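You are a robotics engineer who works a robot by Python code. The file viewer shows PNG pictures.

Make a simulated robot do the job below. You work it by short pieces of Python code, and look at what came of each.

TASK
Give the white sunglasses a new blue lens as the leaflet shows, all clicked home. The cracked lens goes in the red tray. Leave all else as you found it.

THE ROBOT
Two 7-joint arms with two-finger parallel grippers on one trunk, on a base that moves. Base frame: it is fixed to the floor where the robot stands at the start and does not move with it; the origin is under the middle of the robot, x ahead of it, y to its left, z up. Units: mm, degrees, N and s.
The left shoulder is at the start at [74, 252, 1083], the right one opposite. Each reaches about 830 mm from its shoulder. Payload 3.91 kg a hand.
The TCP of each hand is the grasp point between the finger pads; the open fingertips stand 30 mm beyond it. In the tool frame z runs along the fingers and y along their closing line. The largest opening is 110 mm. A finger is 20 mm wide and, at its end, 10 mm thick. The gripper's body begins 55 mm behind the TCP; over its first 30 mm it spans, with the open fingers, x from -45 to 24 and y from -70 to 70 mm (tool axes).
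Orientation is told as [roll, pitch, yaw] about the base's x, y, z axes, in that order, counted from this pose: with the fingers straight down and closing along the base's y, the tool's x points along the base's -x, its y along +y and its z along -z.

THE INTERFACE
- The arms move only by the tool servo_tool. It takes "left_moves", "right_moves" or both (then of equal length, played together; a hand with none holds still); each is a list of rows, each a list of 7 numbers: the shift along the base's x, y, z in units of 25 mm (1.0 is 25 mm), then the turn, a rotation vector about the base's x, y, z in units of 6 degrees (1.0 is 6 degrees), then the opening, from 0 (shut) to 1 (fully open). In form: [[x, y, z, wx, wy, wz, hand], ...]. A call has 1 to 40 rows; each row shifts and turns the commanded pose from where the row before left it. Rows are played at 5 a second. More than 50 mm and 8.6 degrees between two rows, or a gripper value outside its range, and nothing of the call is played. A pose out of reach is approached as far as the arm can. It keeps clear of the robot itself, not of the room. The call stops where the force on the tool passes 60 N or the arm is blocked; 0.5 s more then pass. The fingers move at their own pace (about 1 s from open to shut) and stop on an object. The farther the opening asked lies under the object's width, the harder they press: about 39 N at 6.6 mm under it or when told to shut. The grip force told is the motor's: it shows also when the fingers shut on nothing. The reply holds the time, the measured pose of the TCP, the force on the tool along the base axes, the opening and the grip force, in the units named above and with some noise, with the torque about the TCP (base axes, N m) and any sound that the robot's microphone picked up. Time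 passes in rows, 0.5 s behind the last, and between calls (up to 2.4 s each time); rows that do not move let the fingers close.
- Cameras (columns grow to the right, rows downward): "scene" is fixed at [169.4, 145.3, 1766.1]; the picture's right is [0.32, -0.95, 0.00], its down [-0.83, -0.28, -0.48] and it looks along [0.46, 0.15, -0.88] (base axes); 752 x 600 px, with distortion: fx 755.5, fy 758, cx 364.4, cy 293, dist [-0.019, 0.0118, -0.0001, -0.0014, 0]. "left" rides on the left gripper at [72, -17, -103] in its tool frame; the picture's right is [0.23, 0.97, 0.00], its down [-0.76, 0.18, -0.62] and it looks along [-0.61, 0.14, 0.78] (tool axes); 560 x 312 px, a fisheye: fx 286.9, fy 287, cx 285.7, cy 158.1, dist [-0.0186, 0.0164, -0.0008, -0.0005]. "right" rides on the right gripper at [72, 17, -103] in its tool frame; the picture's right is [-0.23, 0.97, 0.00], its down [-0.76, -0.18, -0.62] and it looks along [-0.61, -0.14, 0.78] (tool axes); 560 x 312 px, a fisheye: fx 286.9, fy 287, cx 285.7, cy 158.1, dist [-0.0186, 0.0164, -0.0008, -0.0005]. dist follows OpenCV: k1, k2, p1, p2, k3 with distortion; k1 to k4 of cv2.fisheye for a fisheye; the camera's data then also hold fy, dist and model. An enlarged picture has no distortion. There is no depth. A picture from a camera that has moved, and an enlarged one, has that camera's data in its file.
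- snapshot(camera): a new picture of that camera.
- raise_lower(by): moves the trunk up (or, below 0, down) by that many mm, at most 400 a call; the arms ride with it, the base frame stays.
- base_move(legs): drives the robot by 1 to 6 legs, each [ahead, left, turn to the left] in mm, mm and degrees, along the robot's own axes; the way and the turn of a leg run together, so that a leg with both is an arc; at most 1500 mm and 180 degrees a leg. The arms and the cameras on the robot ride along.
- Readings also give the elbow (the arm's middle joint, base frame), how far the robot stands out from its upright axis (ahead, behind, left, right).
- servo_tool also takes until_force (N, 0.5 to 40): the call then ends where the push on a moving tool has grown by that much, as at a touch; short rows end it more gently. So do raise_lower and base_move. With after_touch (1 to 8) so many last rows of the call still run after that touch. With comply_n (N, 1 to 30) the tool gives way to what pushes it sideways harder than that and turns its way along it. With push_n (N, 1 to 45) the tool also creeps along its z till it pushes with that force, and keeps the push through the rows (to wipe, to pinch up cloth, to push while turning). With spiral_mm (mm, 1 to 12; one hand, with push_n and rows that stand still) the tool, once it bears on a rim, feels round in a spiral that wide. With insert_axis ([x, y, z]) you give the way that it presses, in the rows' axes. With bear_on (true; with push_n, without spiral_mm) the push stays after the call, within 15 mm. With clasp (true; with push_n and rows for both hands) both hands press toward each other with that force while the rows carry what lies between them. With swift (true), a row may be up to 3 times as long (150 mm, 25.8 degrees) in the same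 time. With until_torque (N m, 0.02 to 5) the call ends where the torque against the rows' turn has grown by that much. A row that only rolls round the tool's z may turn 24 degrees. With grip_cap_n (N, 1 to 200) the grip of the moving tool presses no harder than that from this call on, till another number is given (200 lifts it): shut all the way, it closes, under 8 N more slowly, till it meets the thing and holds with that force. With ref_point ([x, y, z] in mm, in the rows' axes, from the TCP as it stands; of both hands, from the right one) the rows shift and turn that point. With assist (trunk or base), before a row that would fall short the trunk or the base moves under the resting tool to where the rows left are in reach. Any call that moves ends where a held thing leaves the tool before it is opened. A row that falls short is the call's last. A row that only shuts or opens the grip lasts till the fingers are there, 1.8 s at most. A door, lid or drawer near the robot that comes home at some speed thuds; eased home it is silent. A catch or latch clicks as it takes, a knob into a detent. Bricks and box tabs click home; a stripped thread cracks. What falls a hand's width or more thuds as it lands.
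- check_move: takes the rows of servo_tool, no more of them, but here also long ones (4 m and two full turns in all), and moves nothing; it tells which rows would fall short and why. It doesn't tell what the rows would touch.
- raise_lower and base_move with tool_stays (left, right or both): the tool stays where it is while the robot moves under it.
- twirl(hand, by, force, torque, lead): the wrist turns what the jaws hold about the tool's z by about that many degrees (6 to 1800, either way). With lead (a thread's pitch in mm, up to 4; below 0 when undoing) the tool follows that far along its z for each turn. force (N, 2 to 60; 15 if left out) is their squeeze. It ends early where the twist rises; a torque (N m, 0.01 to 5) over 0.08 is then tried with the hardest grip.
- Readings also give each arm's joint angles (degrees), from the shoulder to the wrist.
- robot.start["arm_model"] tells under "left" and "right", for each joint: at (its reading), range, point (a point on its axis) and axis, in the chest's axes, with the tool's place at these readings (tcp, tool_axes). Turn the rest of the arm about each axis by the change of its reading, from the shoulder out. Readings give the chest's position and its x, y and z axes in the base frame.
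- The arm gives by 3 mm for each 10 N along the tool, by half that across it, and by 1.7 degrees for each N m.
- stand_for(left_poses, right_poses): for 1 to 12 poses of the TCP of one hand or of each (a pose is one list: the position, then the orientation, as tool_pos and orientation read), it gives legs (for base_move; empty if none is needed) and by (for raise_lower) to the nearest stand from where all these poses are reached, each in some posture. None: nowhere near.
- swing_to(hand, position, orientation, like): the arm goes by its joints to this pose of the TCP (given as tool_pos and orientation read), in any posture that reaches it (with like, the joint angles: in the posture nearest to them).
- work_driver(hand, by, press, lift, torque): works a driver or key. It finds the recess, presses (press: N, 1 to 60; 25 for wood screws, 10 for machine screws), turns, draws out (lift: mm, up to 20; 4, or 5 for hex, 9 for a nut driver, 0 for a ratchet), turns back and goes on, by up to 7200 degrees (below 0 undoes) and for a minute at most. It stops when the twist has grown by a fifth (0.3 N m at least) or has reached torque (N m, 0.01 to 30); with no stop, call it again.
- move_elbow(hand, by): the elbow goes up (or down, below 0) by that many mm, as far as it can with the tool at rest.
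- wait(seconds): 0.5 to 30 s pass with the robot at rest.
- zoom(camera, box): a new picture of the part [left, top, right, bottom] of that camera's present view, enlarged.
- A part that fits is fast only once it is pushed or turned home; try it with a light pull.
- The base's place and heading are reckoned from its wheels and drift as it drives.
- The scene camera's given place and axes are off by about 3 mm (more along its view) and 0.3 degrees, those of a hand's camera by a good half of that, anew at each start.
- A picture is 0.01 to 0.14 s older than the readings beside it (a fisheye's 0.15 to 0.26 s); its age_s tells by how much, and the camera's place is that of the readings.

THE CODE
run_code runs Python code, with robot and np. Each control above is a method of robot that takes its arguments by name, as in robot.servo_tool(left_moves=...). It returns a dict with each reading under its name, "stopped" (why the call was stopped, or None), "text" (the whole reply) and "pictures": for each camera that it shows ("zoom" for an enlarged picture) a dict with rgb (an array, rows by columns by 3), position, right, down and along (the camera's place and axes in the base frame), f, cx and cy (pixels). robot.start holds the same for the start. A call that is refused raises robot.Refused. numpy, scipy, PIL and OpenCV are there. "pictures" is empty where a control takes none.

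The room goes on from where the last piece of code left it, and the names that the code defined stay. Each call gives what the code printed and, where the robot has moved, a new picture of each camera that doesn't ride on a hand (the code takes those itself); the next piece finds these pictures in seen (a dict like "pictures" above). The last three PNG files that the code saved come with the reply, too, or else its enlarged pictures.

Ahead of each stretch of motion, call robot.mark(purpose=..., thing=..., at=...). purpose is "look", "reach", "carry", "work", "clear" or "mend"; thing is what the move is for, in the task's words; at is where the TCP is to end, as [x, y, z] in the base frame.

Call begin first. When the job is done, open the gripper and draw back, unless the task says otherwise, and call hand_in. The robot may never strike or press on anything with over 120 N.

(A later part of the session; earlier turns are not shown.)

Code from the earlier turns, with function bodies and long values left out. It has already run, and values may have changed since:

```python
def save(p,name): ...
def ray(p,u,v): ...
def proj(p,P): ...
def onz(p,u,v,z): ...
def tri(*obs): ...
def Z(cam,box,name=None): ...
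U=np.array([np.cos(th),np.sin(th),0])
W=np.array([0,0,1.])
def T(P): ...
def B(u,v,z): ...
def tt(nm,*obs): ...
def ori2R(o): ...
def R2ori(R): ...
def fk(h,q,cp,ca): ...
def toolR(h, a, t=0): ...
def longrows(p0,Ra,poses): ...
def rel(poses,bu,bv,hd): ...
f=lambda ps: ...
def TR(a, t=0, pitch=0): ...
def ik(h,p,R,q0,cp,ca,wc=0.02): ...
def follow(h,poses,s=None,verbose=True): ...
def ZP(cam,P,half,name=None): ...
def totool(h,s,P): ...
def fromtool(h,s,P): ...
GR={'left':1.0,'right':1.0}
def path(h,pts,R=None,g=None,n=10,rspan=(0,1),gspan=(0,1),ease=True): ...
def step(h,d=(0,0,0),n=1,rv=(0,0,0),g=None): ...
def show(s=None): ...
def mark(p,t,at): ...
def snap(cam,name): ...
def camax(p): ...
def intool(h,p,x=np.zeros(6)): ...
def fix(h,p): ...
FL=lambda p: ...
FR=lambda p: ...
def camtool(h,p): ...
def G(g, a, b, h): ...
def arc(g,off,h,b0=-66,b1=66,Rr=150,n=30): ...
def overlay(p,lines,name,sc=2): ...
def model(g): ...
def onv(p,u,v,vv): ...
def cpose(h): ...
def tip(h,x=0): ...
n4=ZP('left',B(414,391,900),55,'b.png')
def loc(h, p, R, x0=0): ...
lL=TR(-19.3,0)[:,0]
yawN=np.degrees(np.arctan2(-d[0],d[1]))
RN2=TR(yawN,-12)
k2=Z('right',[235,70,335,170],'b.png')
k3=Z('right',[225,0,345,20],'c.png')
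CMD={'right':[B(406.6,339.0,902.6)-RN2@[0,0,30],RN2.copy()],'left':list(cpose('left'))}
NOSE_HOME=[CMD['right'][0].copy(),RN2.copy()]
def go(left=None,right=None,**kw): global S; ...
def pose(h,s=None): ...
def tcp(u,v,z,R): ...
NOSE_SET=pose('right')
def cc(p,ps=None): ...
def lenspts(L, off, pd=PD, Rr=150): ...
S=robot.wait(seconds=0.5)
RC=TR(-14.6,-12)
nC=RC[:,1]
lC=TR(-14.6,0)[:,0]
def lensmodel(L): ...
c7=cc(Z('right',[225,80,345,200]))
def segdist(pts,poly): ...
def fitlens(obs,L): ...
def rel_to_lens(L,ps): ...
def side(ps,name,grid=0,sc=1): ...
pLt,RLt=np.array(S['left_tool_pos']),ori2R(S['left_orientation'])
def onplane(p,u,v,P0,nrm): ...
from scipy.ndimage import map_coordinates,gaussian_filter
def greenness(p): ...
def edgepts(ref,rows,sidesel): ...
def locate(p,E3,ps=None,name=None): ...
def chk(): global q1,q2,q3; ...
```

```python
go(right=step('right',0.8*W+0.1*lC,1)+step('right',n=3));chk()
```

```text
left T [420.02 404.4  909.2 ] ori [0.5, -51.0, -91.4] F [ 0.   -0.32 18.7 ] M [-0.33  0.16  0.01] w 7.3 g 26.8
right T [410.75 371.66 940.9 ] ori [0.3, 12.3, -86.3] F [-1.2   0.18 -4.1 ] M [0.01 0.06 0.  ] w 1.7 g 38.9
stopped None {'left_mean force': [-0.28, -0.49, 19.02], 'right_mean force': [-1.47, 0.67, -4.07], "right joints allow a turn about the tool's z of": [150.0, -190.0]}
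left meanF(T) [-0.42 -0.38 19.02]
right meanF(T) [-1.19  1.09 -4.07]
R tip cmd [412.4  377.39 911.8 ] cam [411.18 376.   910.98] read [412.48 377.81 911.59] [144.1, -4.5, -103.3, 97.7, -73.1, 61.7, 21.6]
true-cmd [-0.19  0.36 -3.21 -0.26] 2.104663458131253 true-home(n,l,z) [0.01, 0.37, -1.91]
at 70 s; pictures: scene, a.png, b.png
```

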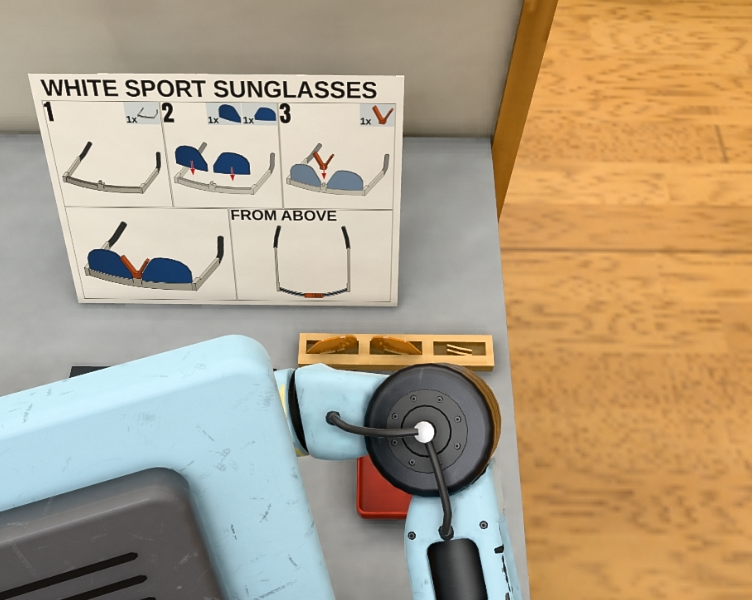

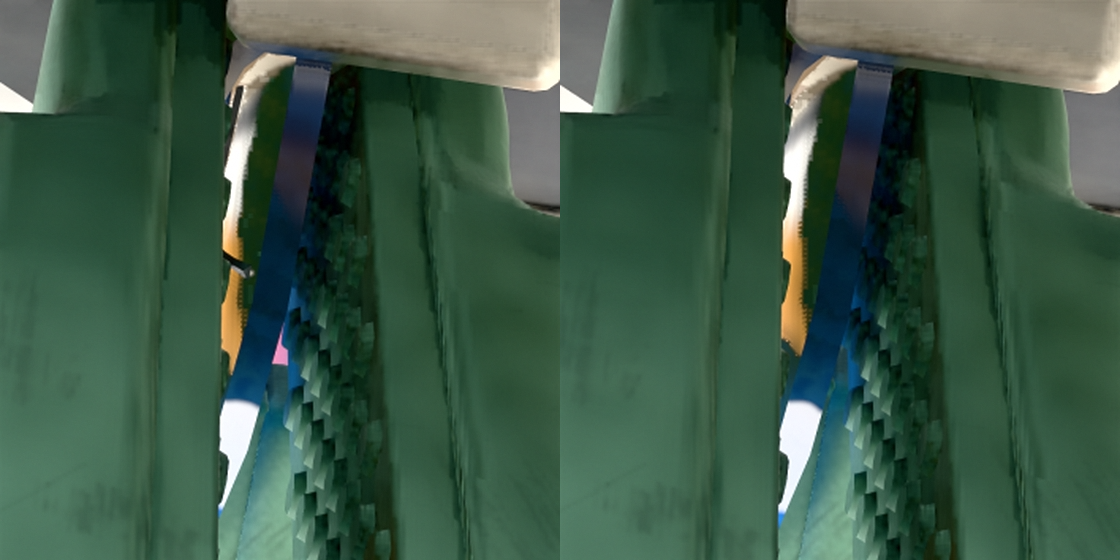

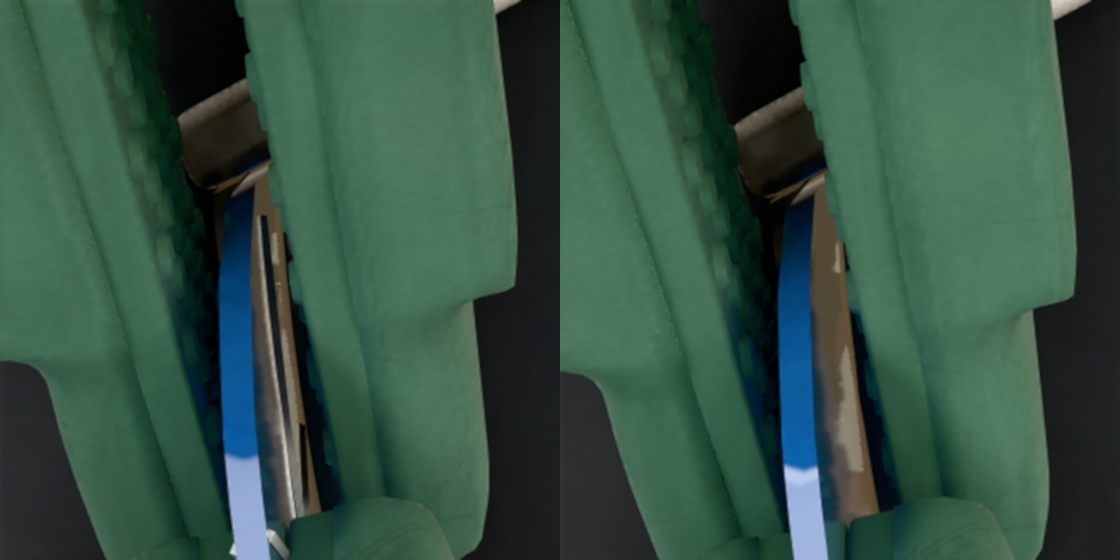

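```python
mark('clear','new blue lens',CMD['right'][0])
go(right=step('right',-1.0*W,1,g=0)+step('right',n=1,g=12/110)+step('right',n=2,g=22/110))
u1=cc(Z('right',[225,80,345,200]));side([c7,u1],'a.png')
mark('reach','orange nose piece',NOSE_SET[0])
p0=CMD['right'][0]
go(right=path('right',[p0+24*W,tcp(410,352,948,RC),tcp(403,252,947,RN2),tcp(402,230,922,RN2)],RN2,n=14,rspan=(0.15,0.85))+step('right',n=1))
pr=snap('right','b.png')
```

```text
left T [420.02 404.4  909.2 ] ori [0.5, -51.0, -91.5] F [-0.22 -0.03 18.5 ] M [-0.29  0.12  0.01] w 7.3 g 26.6
right T [410.76 371.03 941.3 ] ori [0.4, 12.4, -86.2] F [-0.85 -0.35  0.2 ] M [0.02 0.   0.02] w 21.7 g 0.1
stopped None {'left_mean force': [-0.29, -0.33, 18.94], 'right_mean force': [-0.42, 0.21, -0.1], "right joints allow a turn about the tool's z of": [150.0, -190.0]}
left meanF(T) [-0.38 -0.22 18.94]
right meanF(T) [-0.33  0.33 -0.1 ]
R tip cmd [412.4  377.39 910.8 ] cam [412.01 375.29 910.81] read [412.54 377.22 912.  ] [144.2, -4.3, -103.3, 97.9, -73.2, 61.6, 21.7]
left T [419.93 404.43 909.2 ] ori [0.5, -51.0, -91.4] F [-0.29  0.09 17.9 ] M [-0.28  0.14  0.02] w 7.3 g 26.4
right T [402.1  224.01 953.4 ] ori [0.4, 12.3, -73.3] F [-0.03  0.22  0.5 ] M [-0.05 -0.02  0.03] w 21.7 g 0.1
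stopped None {"right joints allow a turn about the tool's z of": [180.0, -180.0]}
R tip cmd [402. 230. 922.] cam [401.58 229.26 924.03] read [402.46 230.39 924.09] [143.8, 22.1, -102.2, 120.5, -74.6, 64.6, 5.3]
at 74 s; pictures: scene, a.png, b.png
```

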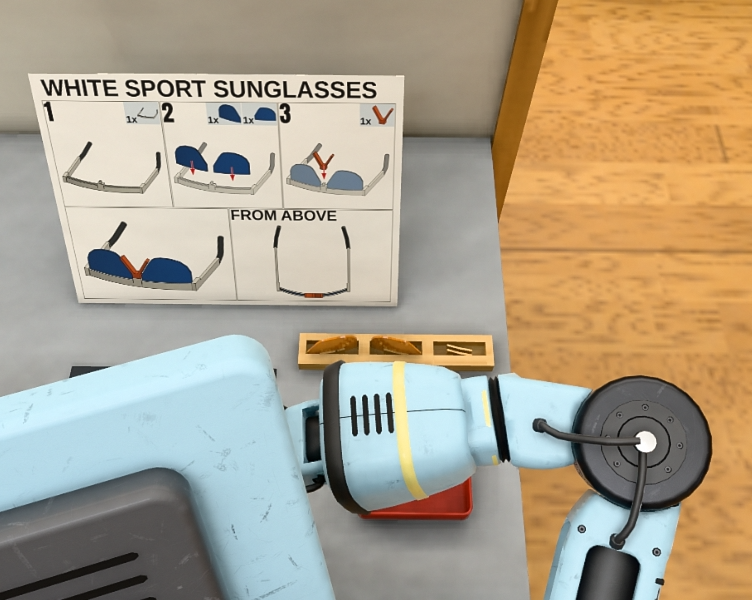

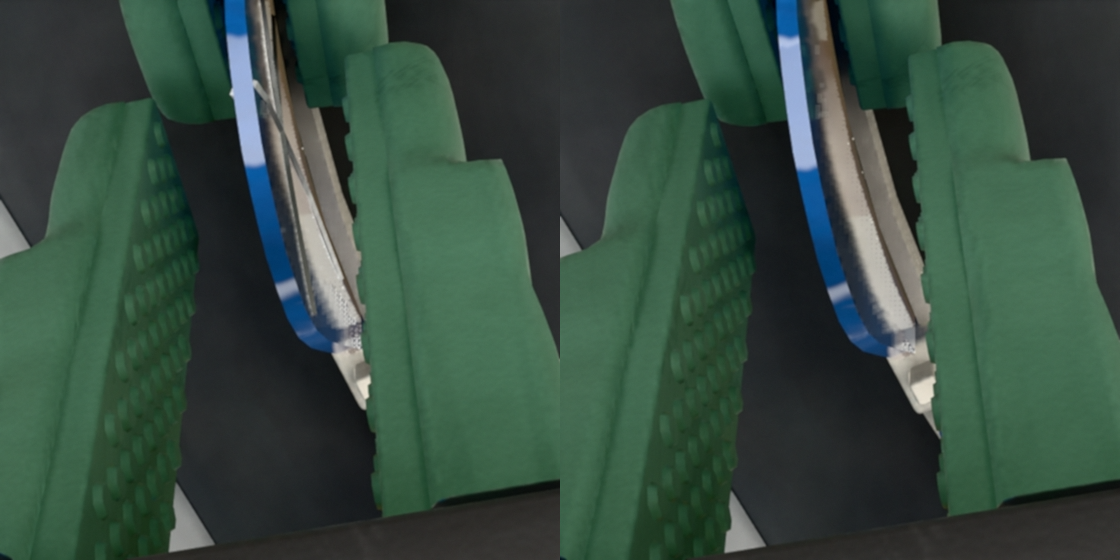

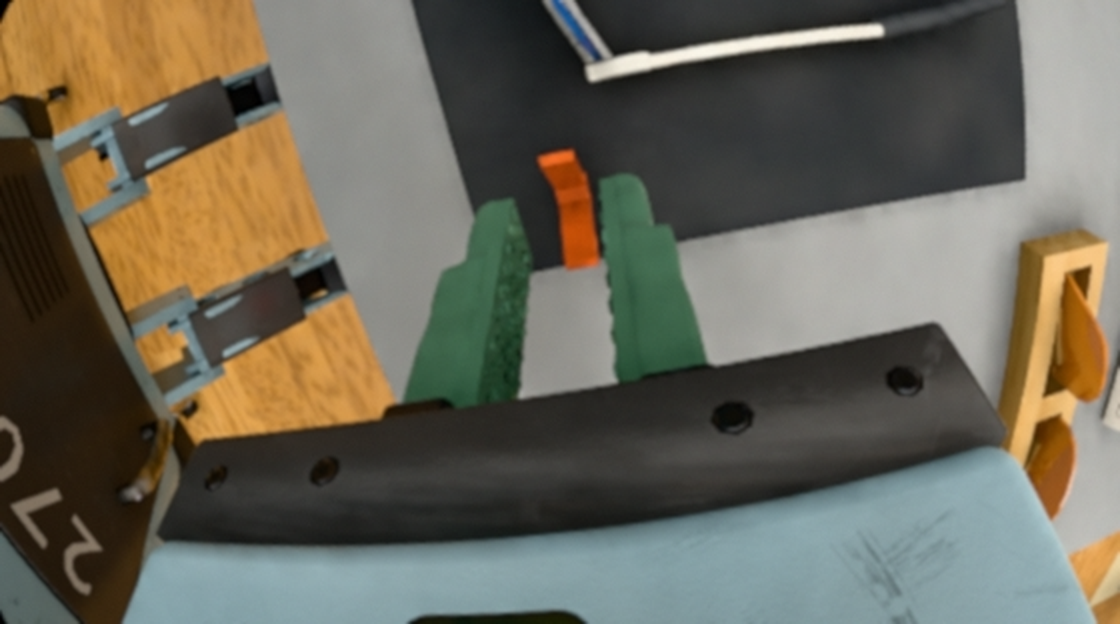

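```python
go(right=path('right',[NOSE_SET[0]+0.6*U+0.3*W],RN2,n=7)+step('right',n=1,g=16/110)+step('right',n=5,g=0))
v1=Z('right',[235,70,335,170]);side([k2,v1],'a.png')
```

```text
left T [420.91 403.9  909.6 ] ori [0.5, -51.0, -91.5] F [-0.6   0.09 18.  ] M [-0.32  0.11  0.  ] w 7.3 g 26.0
right T [400.57 221.56 918.8 ] ori [0.4, 12.4, -73.3] F [0.5  1.21 2.3 ] M [ 0.08 -0.02  0.  ] w 9.4 g 39.8
stopped None {'left_mean force': [0.11, -0.1, 18.69], 'right_mean force': [-0.58, 0.28, 1.76], "right joints allow a turn about the tool's z of": [180.0, -180.0]}
left meanF(T) [ 0.07 -0.13 18.69]
right meanF(T) [-0.47  0.45  1.76]
R tip cmd [402.6 230.  887.8] cam [401.64 228.59 890.43] read [400.93 228.   889.5 ] [141.4, 21.4, -106.3, 121.5, -79.6, 60.9, 6.9]
at 78 s; pictures: scene, a.png
```

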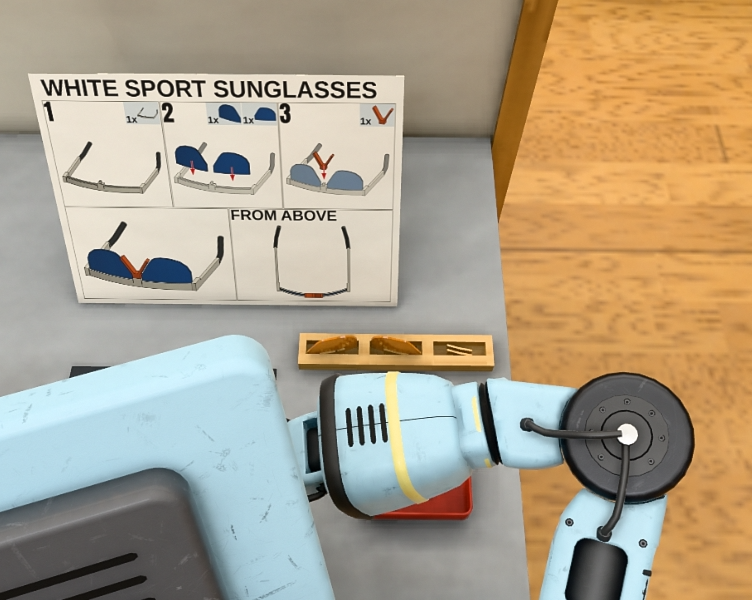

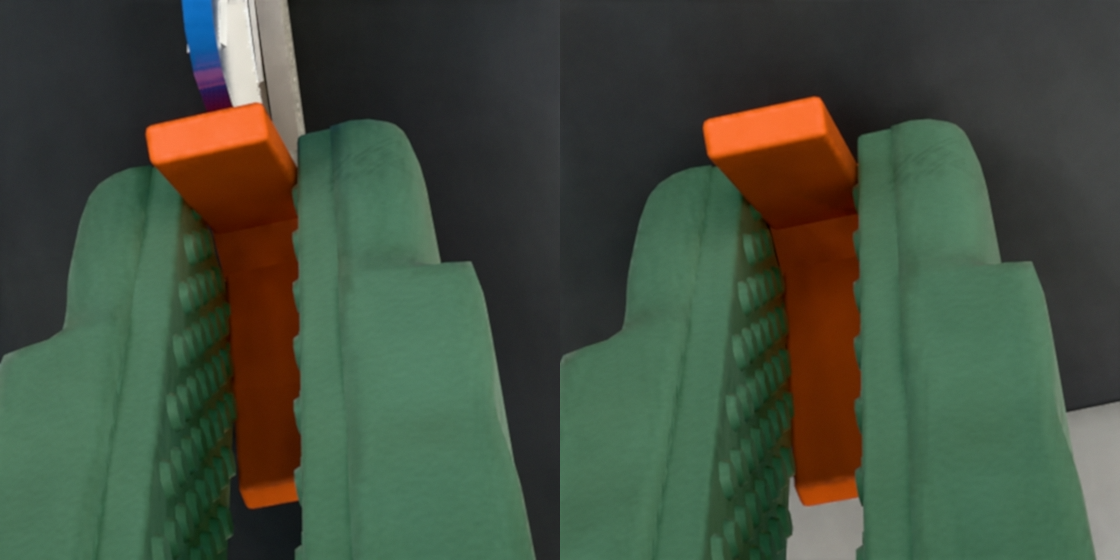

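```python
k3c=cc(k3,NOSE_HOME)
EN=edgepts(k3c,(40,440),(150,300))
EN3=np.array([onplane(k3c,u,v,pLt+RLt@[-10,0,0],RLt[:,0]) for u,v in EN])
print(locate(k3c,EN3,NOSE_HOME))
nN=RN2[:,1];lN=TR(yawN,0)[:,0]
pNH=NOSE_HOME[0]-0.45*lN
mark('carry','orange nose piece',pNH)
p0=CMD['right'][0]
go(right=path('right',[p0+36*W,tcp(403,252,951,RN2),tcp(406,320,953,RN2),pNH+35*W,pNH+8*W],RN2,n=20)+step('right',n=2))
def chkN():
    global q1,q2,q3
    q1=cc(Z('right',[225,0,345,20]));x,e=locate(q1,EN3)
    print('true-cmd',x,e,'true-home(n,l,z)',[round(float((CMD['right'][0]+B(*x[:3])-NOSE_HOME[0])@a),2) for a in (nN,lN,W)])
    q2=Z('left',[265,105,315,180],'c.png');q3=cc(Z('right',[235,70,335,170]))
    side([k3,q1],'a.png');side([k2,q3],'b.png');return x
chkN()
```

```text
(array([-0.01,  0.06, -0.34,  0.  ]), 1.566441090305325)
left T [421.01 403.87 909.6 ] ori [0.5, -51.0, -91.5] F [ 0.73 -0.34 18.4 ] M [-0.3   0.16 -0.01] w 7.3 g 26.5
right T [405.55 332.66 941.7 ] ori [0.5, 12.3, -73.3] F [ 0.54 -0.6  -0.5 ] M [ 0.01 -0.   -0.02] w 9.4 g 39.0
stopped None {'left_mean force': [-0.32, 0.14, 18.94], 'right_mean force': [0.29, -0.01, 0.14], "right joints allow a turn about the tool's z of": [180.0, -180.0]}
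left meanF(T) [-0.26  0.23 18.94]
right meanF(T) [ 0.27 -0.1   0.14]
R tip cmd [406.59 338.55 910.6 ] cam [406.59 338.88 912.75] read [405.95 339.04 912.39] [142.5, 2.8, -102.1, 104.4, -73.4, 62.6, 8.2]
true-cmd [-0.42  0.74  0.56 -0.27] 2.205805719849948 true-home(n,l,z) [-0.44, 0.28, 8.56]
at 82 s; pictures: scene, c.png, a.png, b.png
```

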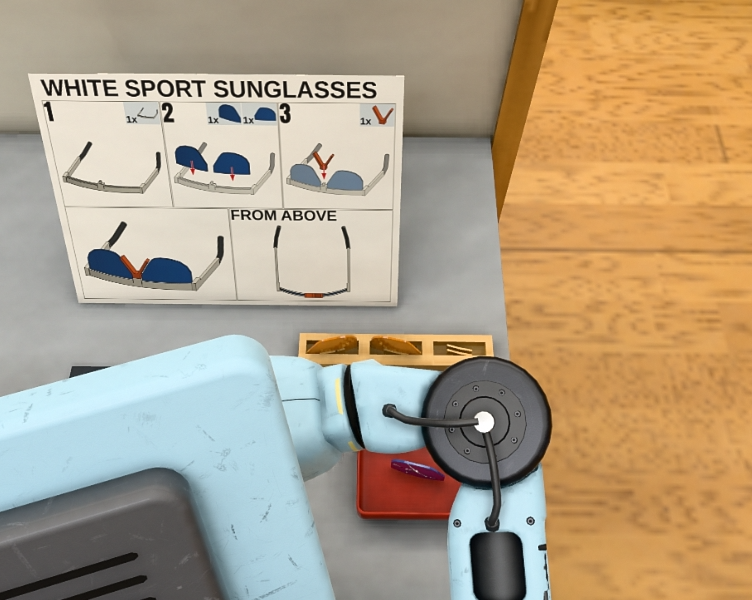

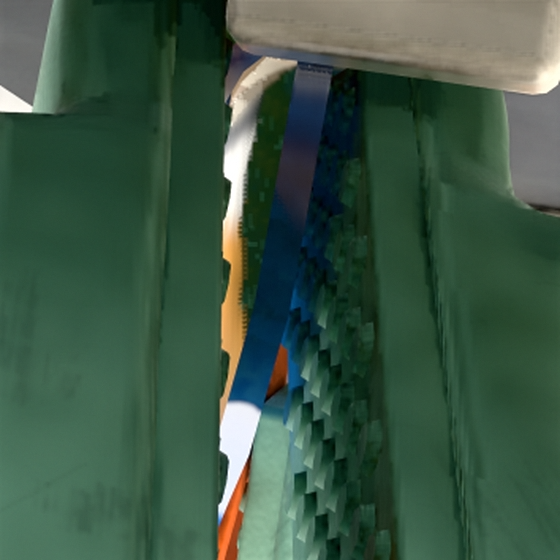

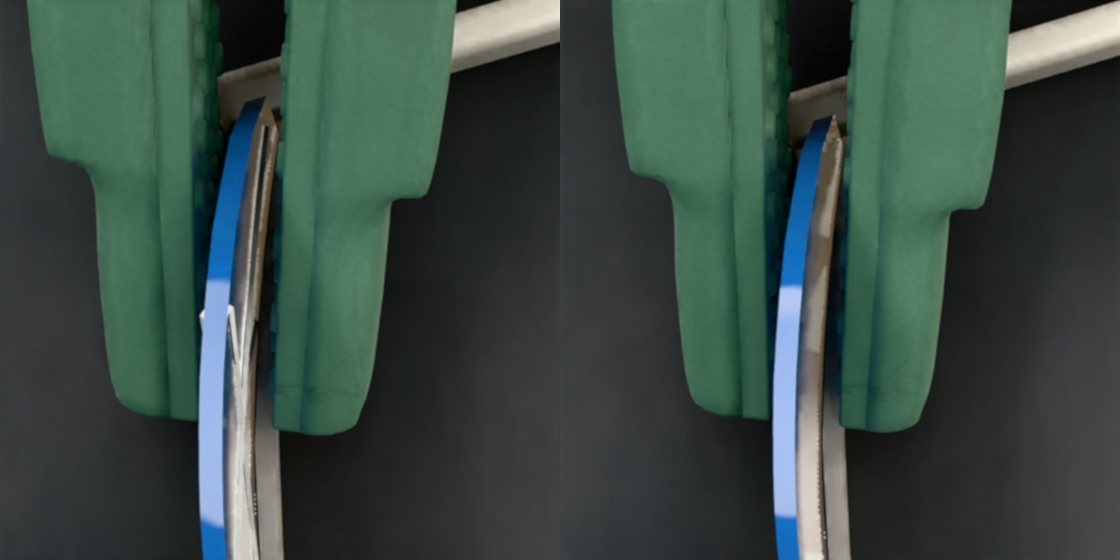

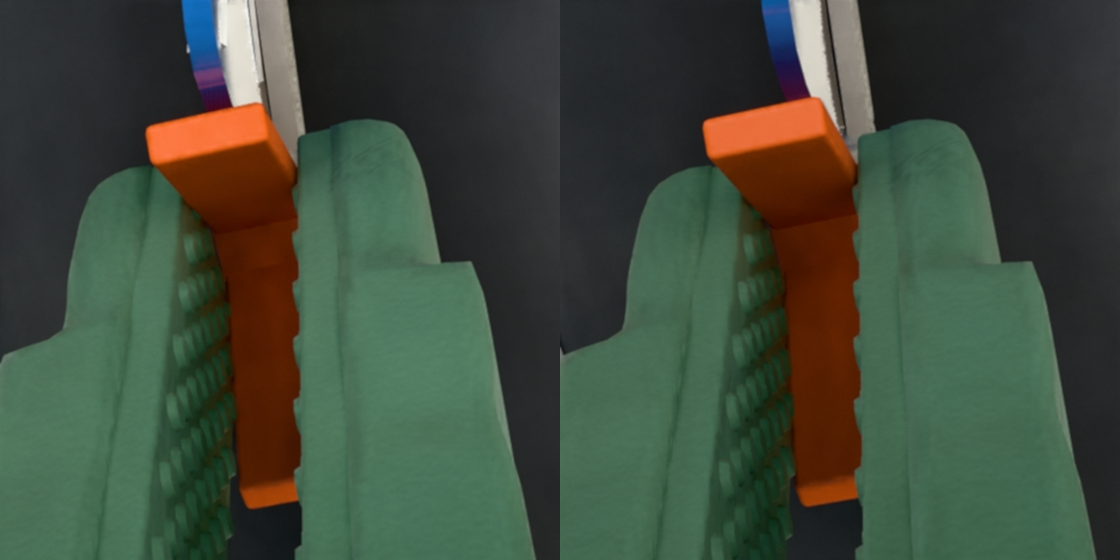

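```python
def baredge(p,z=882.5):
    a=gaussian_filter(p['rgb'].astype(float).mean(2),0.8);out=[]
    for v in range(20,110,10):
        row=a[v,270:345];gq=np.diff(row);i=np.argmin(gq);u=270+i+.5
        out.append(T(onz(p,u,v,z)))
    out=np.array(out);c=np.polyfit(out[:,1]-355,out[:,0],1);return c[1]
b0=baredge(cc(k2,NOSE_HOME));b1=baredge(q3);print('bar edge',b0,b1,'hand error n',b0-b1)
dn=np.clip(b1-b0,0.3,0.9)
go(right=step('right',dn*nN-0.55*lN-2*W,2)+step('right',-3.5*W,3)+step('right',n=2));chkN();print('n by bar',b0-baredge(q3)+(CMD['right'][0]-NOSE_HOME[0])@nN)
```

```text
bar edge 412.1629327810281 412.73917779027437 hand error n -0.5762450092462927
left T [420.91 403.9  909.6 ] ori [0.5, -51.0, -91.5] F [ 0.98 -0.53 19.4 ] M [-0.27  0.16 -0.01] w 7.3 g 26.8
right T [404.89 331.61 936.7 ] ori [0.4, 12.4, -73.3] F [-1.3   0.84  1.  ] M [0.06 0.01 0.01] w 9.4 g 38.9
stopped None {'left_mean force': [0.35, -0.77, 18.54], 'right_mean force': [-0.17, 0.49, 1.08], "right joints allow a turn about the tool's z of": [180.0, -180.0]}
left meanF(T) [ 0.09 -0.84 18.54]
right meanF(T) [-0.01  0.52  1.08]
R tip cmd [407.15 337.99 905.1 ] cam [407.35 337.31 907.54] read [405.25 338.05 907.4 ] [142.0, 3.0, -102.6, 104.8, -74.1, 62.1, 8.3]
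true-cmd [-0.65 -0.45  1.59 -0.34] 2.1874681120741055 true-home(n,l,z) [-0.06, -1.46, 4.09]
n by bar -0.12426024239409006
at 84 s; pictures: scene, c.png, a.png, b.png
```

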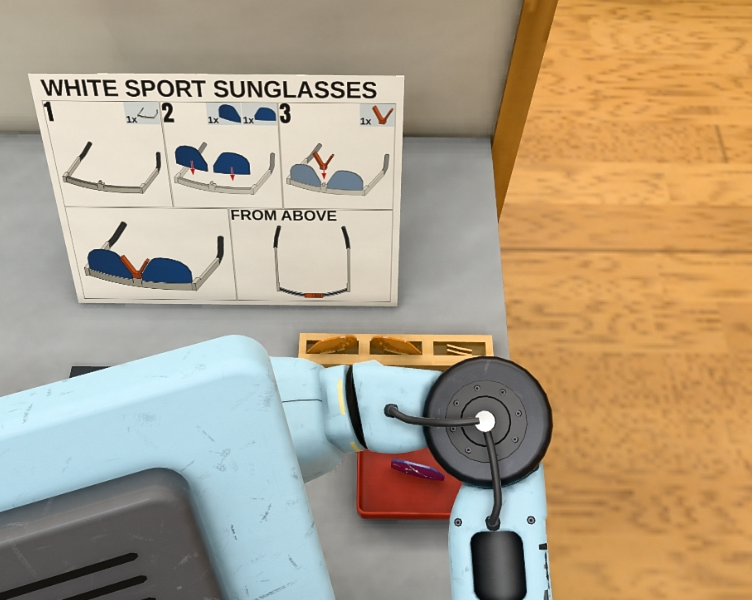

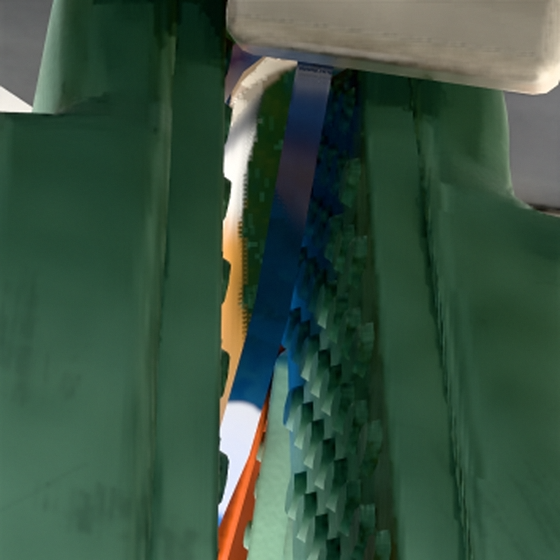

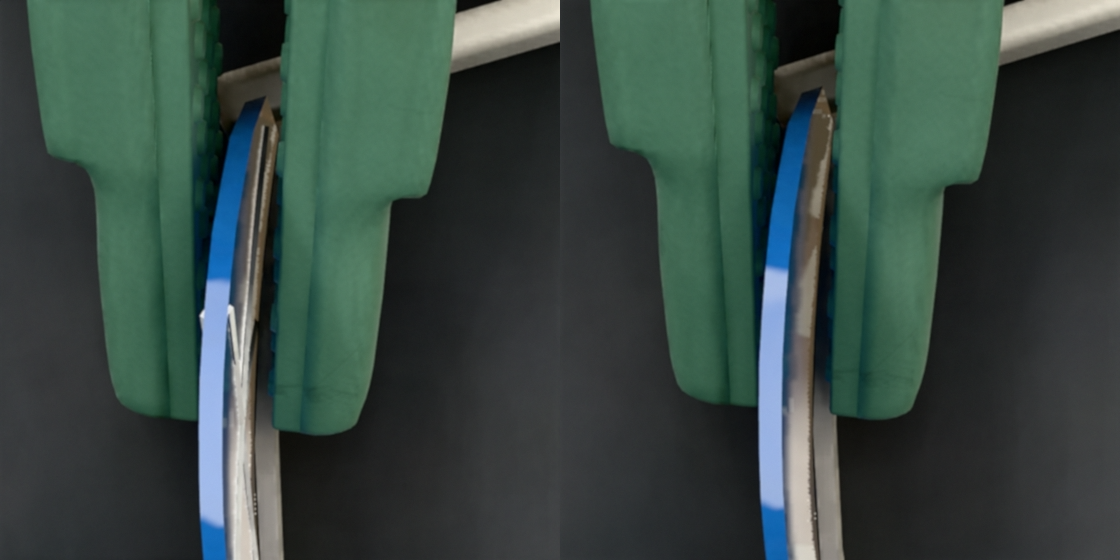

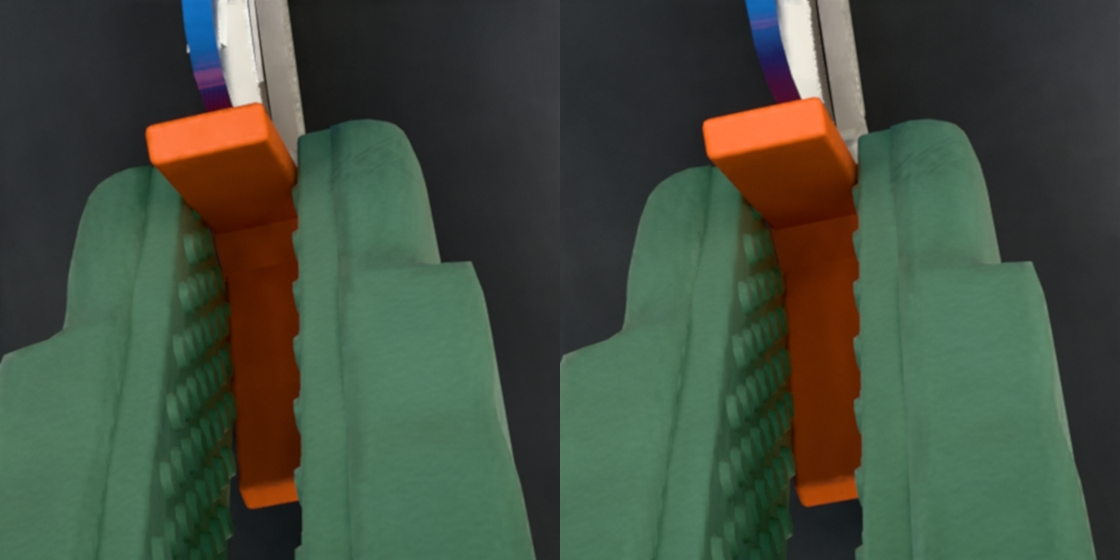

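```python
mark('work','press the orange nose piece onto its peg',pNH)
go(right=step('right',1.1*lN+0.1*nN-0.3*W,3)+step('right',n=2));chkN();print('n by bar',b0-baredge(q3)+(CMD['right'][0]-NOSE_HOME[0])@nN)
```

```text
left T [421.01 403.87 909.6 ] ori [0.5, -51.0, -91.5] F [ 0.83 -1.01 18.6 ] M [-0.27  0.17 -0.03] w 7.3 g 26.3
right T [405.83 332.25 936.2 ] ori [0.5, 12.3, -73.3] F [-1.11  0.47  0.5 ] M [ 0.01 -0.03 -0.01] w 9.4 g 39.0
stopped None {'left_mean force': [-0.07, -0.39, 18.49], 'right_mean force': [-0.07, -0.11, -0.16], "right joints allow a turn about the tool's z of": [180.0, -180.0]}
left meanF(T) [-0.19 -0.35 18.49]
right meanF(T) [-0.1  -0.08 -0.16]
R tip cmd [407.28 339.08 904.8 ] cam [406.36 336.8  907.16] read [406.24 338.63 906.89] [142.0, 2.8, -102.6, 104.5, -74.1, 62.1, 8.3]
true-cmd [-0.34 -0.83  0.76 -0.4 ] 2.241711687597236 true-home(n,l,z) [0.35, -0.74, 2.96]
n by bar 0.4413882384994722
at 85 s; pictures: scene, c.png, a.png, b.png
```

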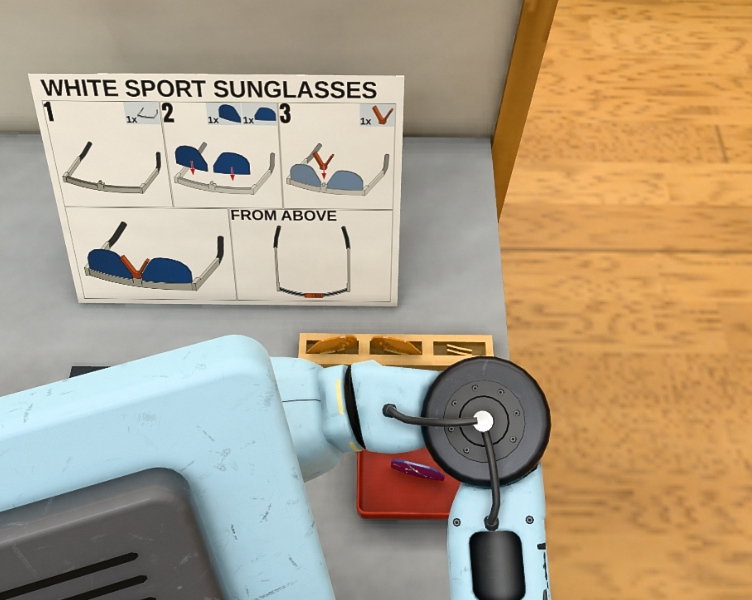

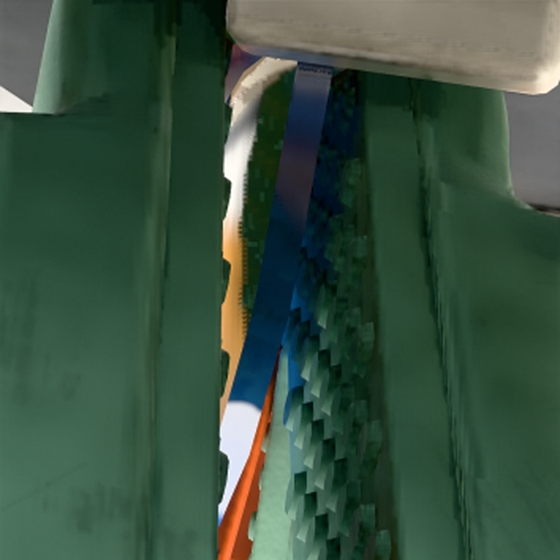

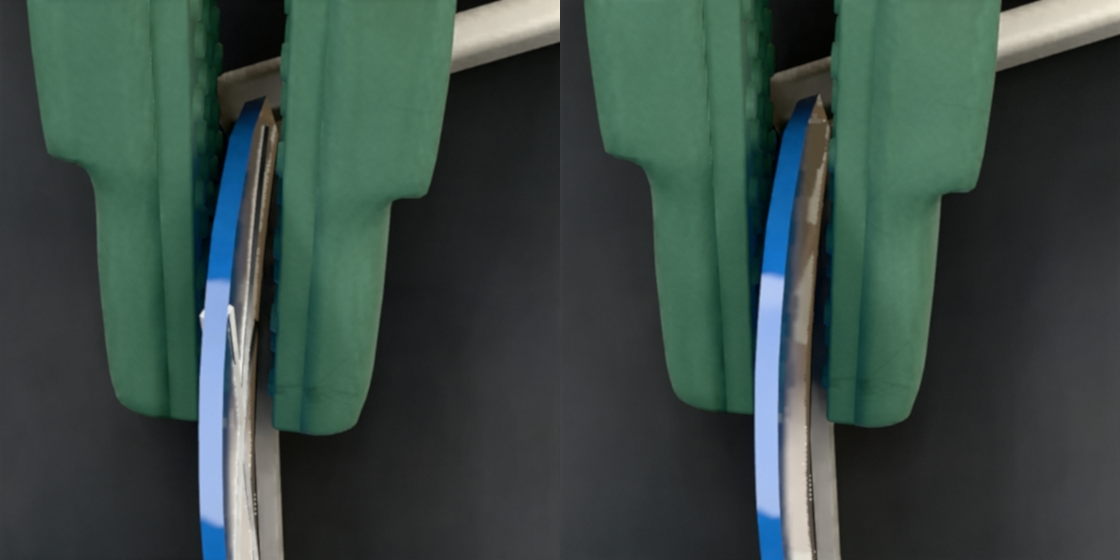

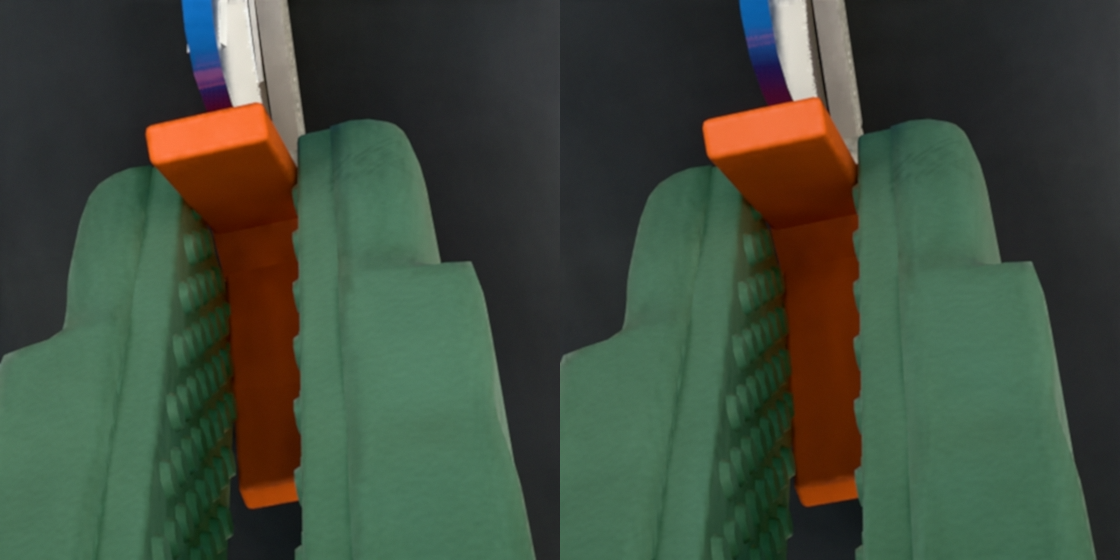

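```python
go(right=step('right',-5.5*W+0.5*lN-0.3*nN,6)+step('right',n=2));chkN();print('n by bar',b0-baredge(q3)+(CMD['right'][0]-NOSE_HOME[0])@nN)
```

```text
left T [420.91 403.9  909.6 ] ori [0.3, -50.8, -91.6] F [-0.48  0.79 19.  ] M [-0.24  0.12  0.  ] w 7.3 g 26.1
right T [405.81 331.52 933.3 ] ori [0.4, 12.2, -73.2] F [-1.08 -3.01  6.6 ] M [-0.11  0.05 -0.04] w 9.4 g 39.5
stopped None {'left_mean force': [0.39, 0.83, 17.74], 'right_mean force': [0.37, -2.35, 5.97], "right joints allow a turn about the tool's z of": [180.0, -180.0], 'heard': 'snap'}
left meanF(T) [ 0.63  0.67 17.74]
right meanF(T) [-0.37 -2.35  5.97]
R tip cmd [406.99 339.59 899.3 ] cam [406.71 337.03 902.48] read [406.15 337.86 903.98] [141.6, 2.6, -102.9, 104.4, -74.5, 62.0, 8.4]
true-cmd [-0.29 -1.28  2.65 -0.4 ] 1.9225768291258867 true-home(n,l,z) [0.12, -0.69, -0.65]
n by bar 0.09067333356387713
at 87 s; pictures: scene, c.png, a.png, b.png
```

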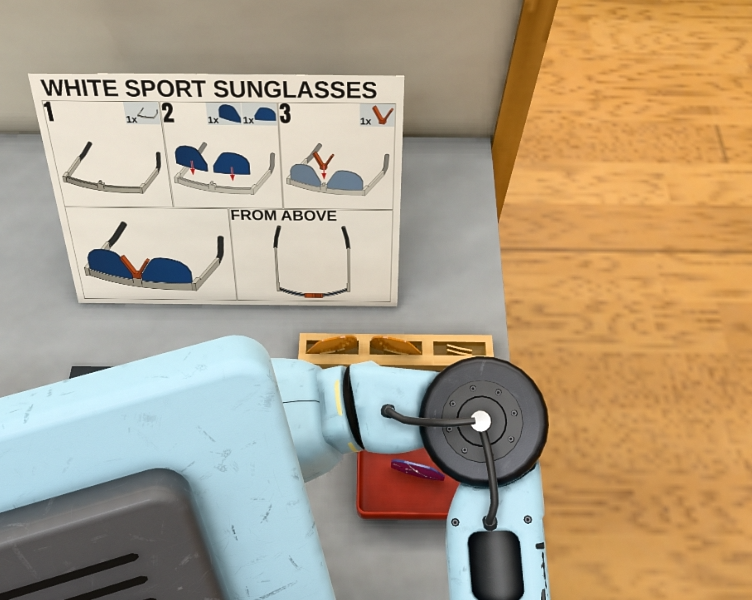

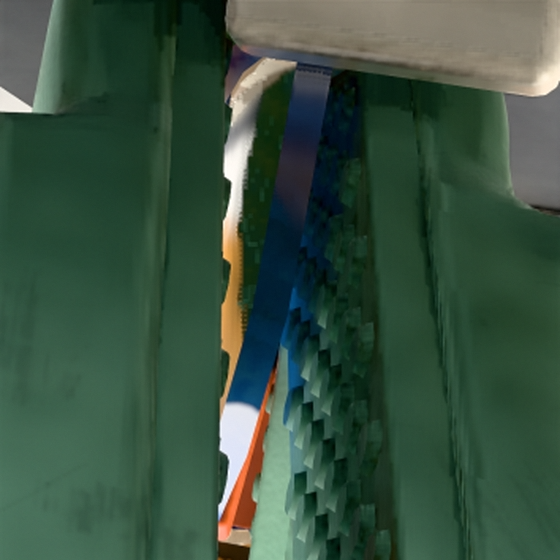

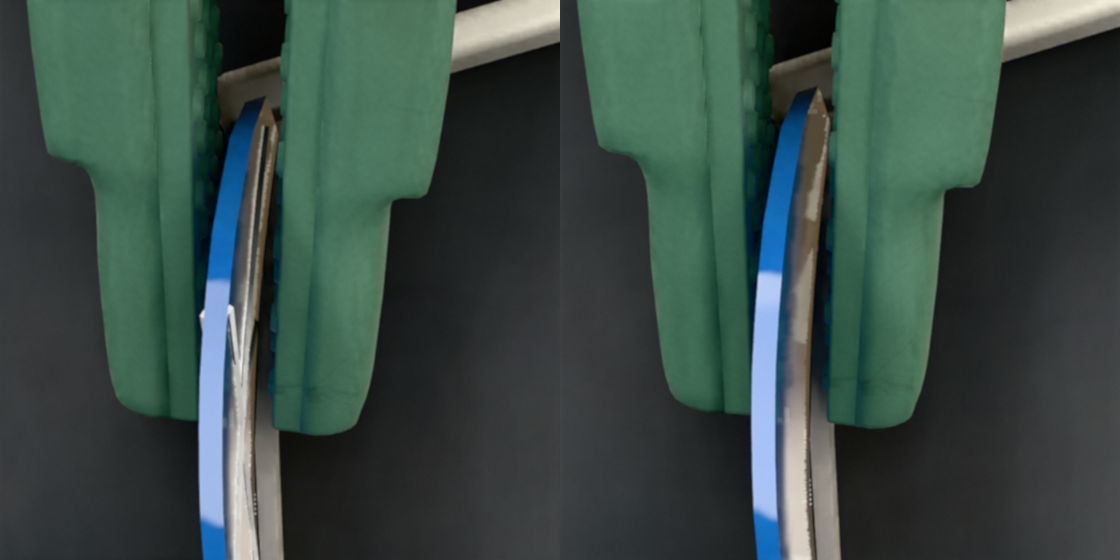

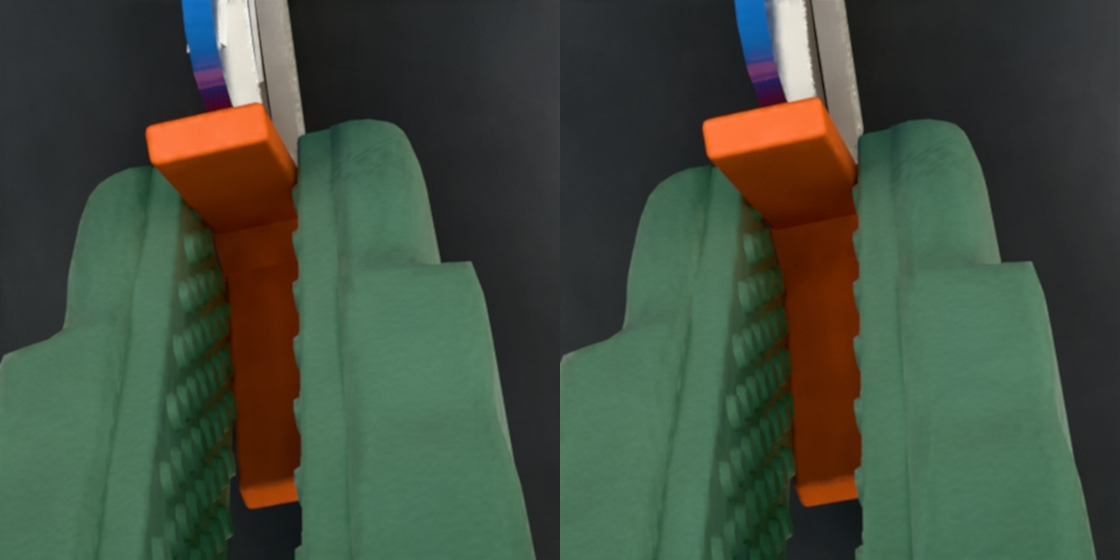

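```python
mark('work','light pull on the orange nose piece',CMD['right'][0]+3.7*W)
go(right=step('right',3.7*W-0.9*lN,4)+step('right',n=3))
if S['right_mean force'][2]>-1.5 and 'heard' not in S: go(right=step('right',0.7*W,1)+step('right',n=3))
chkN()
```

```text
left T [420.94 403.99 909.5 ] ori [0.4, -51.0, -91.6] F [ 0.5   0.57 19.1 ] M [-0.3   0.13  0.  ] w 7.3 g 26.2
right T [405.78 331.75 933.4 ] ori [0.4, 11.9, -73.3] F [-1.05 -2.92 -4.2 ] M [-0.16  0.04  0.  ] w 9.4 g 39.0
stopped None {'left_mean force': [-0.34, 0.63, 18.58], 'right_mean force': [0.28, -2.01, -3.48], "right joints allow a turn about the tool's z of": [180.0, -180.0]}
left meanF(T) [-0.13  0.7  18.58]
right meanF(T) [-0.35 -2.   -3.48]
R tip cmd [406.97 338.69 903.  ] cam [406.68 338.21 903.41] read [406.12 337.93 904.05] [141.7, 2.5, -102.9, 104.3, -74.3, 62.3, 8.4]
true-cmd [-0.3  -0.31 -1.2  -0.44] 2.2276479894158494 true-home(n,l,z) [0.09, -0.62, -0.8]
at 88 s; pictures: scene, c.png, a.png, b.png
```

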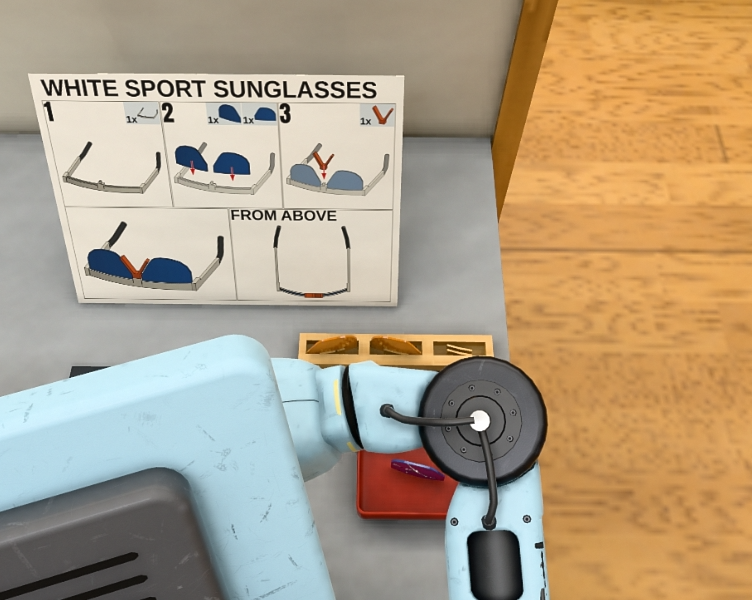

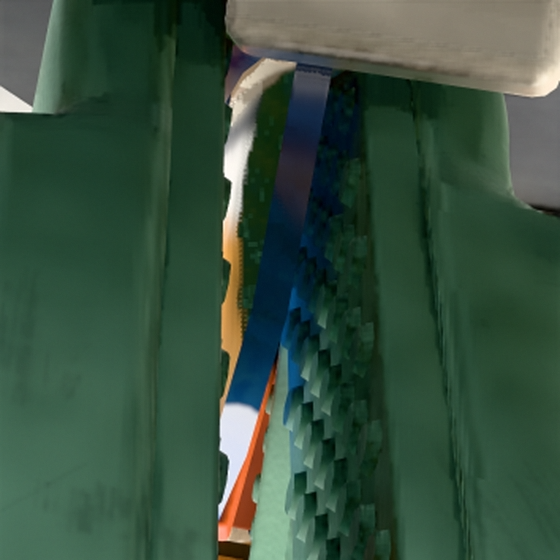

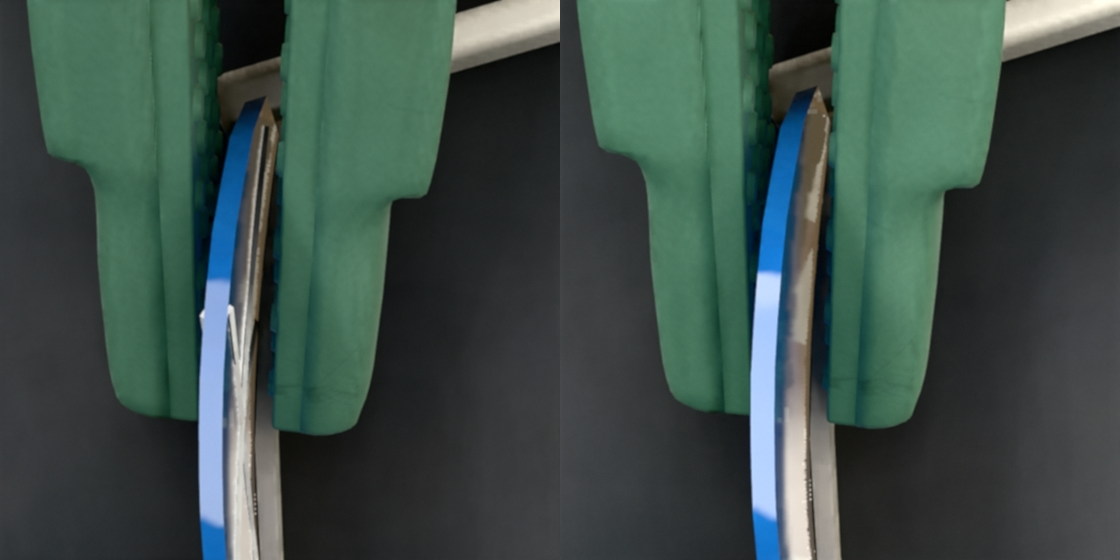

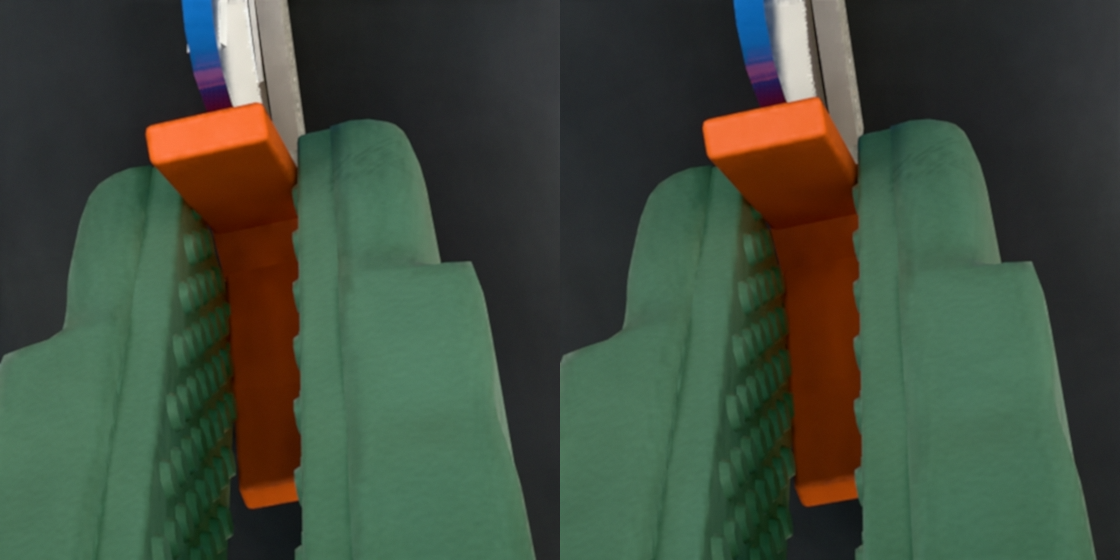

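```python
pRe=tcp(407,300,1020,RN2)
mark('clear','white sunglasses',pRe)
go(left=step('left',n=2)+step('left',7.0*W+0.6*lL,3)+step('left',n=1,g=14/110)+step('left',n=2,g=26/110),
   right=step('right',-1*W-0.3*lN,1,g=8/110)+step('right',n=1,g=16/110)+step('right',n=6,g=26/110))
x1=Z('right',[235,70,335,170]);x2=ZP('left',B(414,391,900),55);side([n4,x2],'a.png')
pl0_=CMD['left'][0];pr0_=CMD['right'][0]
lr=path('left',[pl0_+50*W+5*lL,pl0_+125*W+55*lL],g=1.0,n=14,gspan=(0.45,1));rr=path('right',[pr0_+45*W,pRe],g=1.0,n=14,gspan=(0.45,1))
print(robot.check_move(left_moves=lr,right_moves=rr)['text'])
GR0=dict(GR)
go(lr+step('left',n=2,g=1.0),rr+step('right',n=2,g=1.0))
y1=Z('right',[190,0,380,150],'b.png');y2=Z('scene',[290,320,510,530],'c.png')
```

```text
left T [419.13 405.53 910.4 ] ori [-0.2, -50.1, -91.0] F [-0.73  0.97  0.  ] M [ 0.02 -0.02 -0.03] w 26.1 g 0.0
right T [408.59 332.3  933.7 ] ori [0.4, 11.9, -73.3] F [-0.41  0.03  0.  ] M [-0.04  0.    0.03] w 25.9 g 0.1
stopped None {'left_mean force': [-0.27, 0.1, 0.04], 'right_mean force': [-0.1, -0.24, -0.15], "left joints allow a turn about the tool's z of": [100.0, -270.0], "right joints allow a turn about the tool's z of": [180.0, -180.0]}
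left meanF(T) [-0.23  0.18  0.04]
right meanF(T) [-0.17 -0.2  -0.15]
R tip cmd [406.96 338.39 902.  ] cam [407.69 337.46 903.87] read [408.94 338.48 904.35] [141.8, 2.7, -102.8, 104.4, -74.3, 62.3, 8.3]
every row is in reach
left T [ 438.12  456.87 1035.9 ] ori [0.2, -50.0, -91.2] F [ 0.64 -0.63  0.8 ] M [ 0.01  0.01 -0.01] w 109.9 g 0.0
right T [ 406.87  291.75 1050.9 ] ori [0.3, 12.2, -73.4] F [-0.35  0.53  0.  ] M [ 0.01 -0.    0.01] w 109.6 g 0.1
stopped None {'left_mean force': [-0.37, 0.14, 0.26], 'right_mean force': [0.07, -0.16, -0.04], "left joints allow a turn about the tool's z of": [100.0, -260.0], "right joints allow a turn about the tool's z of": [180.0, -180.0]}
left meanF(T) [-0.31  0.25  0.26]
right meanF(T) [ 0.02 -0.17 -0.04]
R tip cmd [ 407.  300. 1020.] cam [ 407.75  300.1  1019.9 ] read [ 407.18  298.08 1021.58] [149.9, 11.1, -92.6, 104.5, -62.4, 73.9, 2.6]
at 93 s; pictures: scene, a.png, b.png, c.png
```

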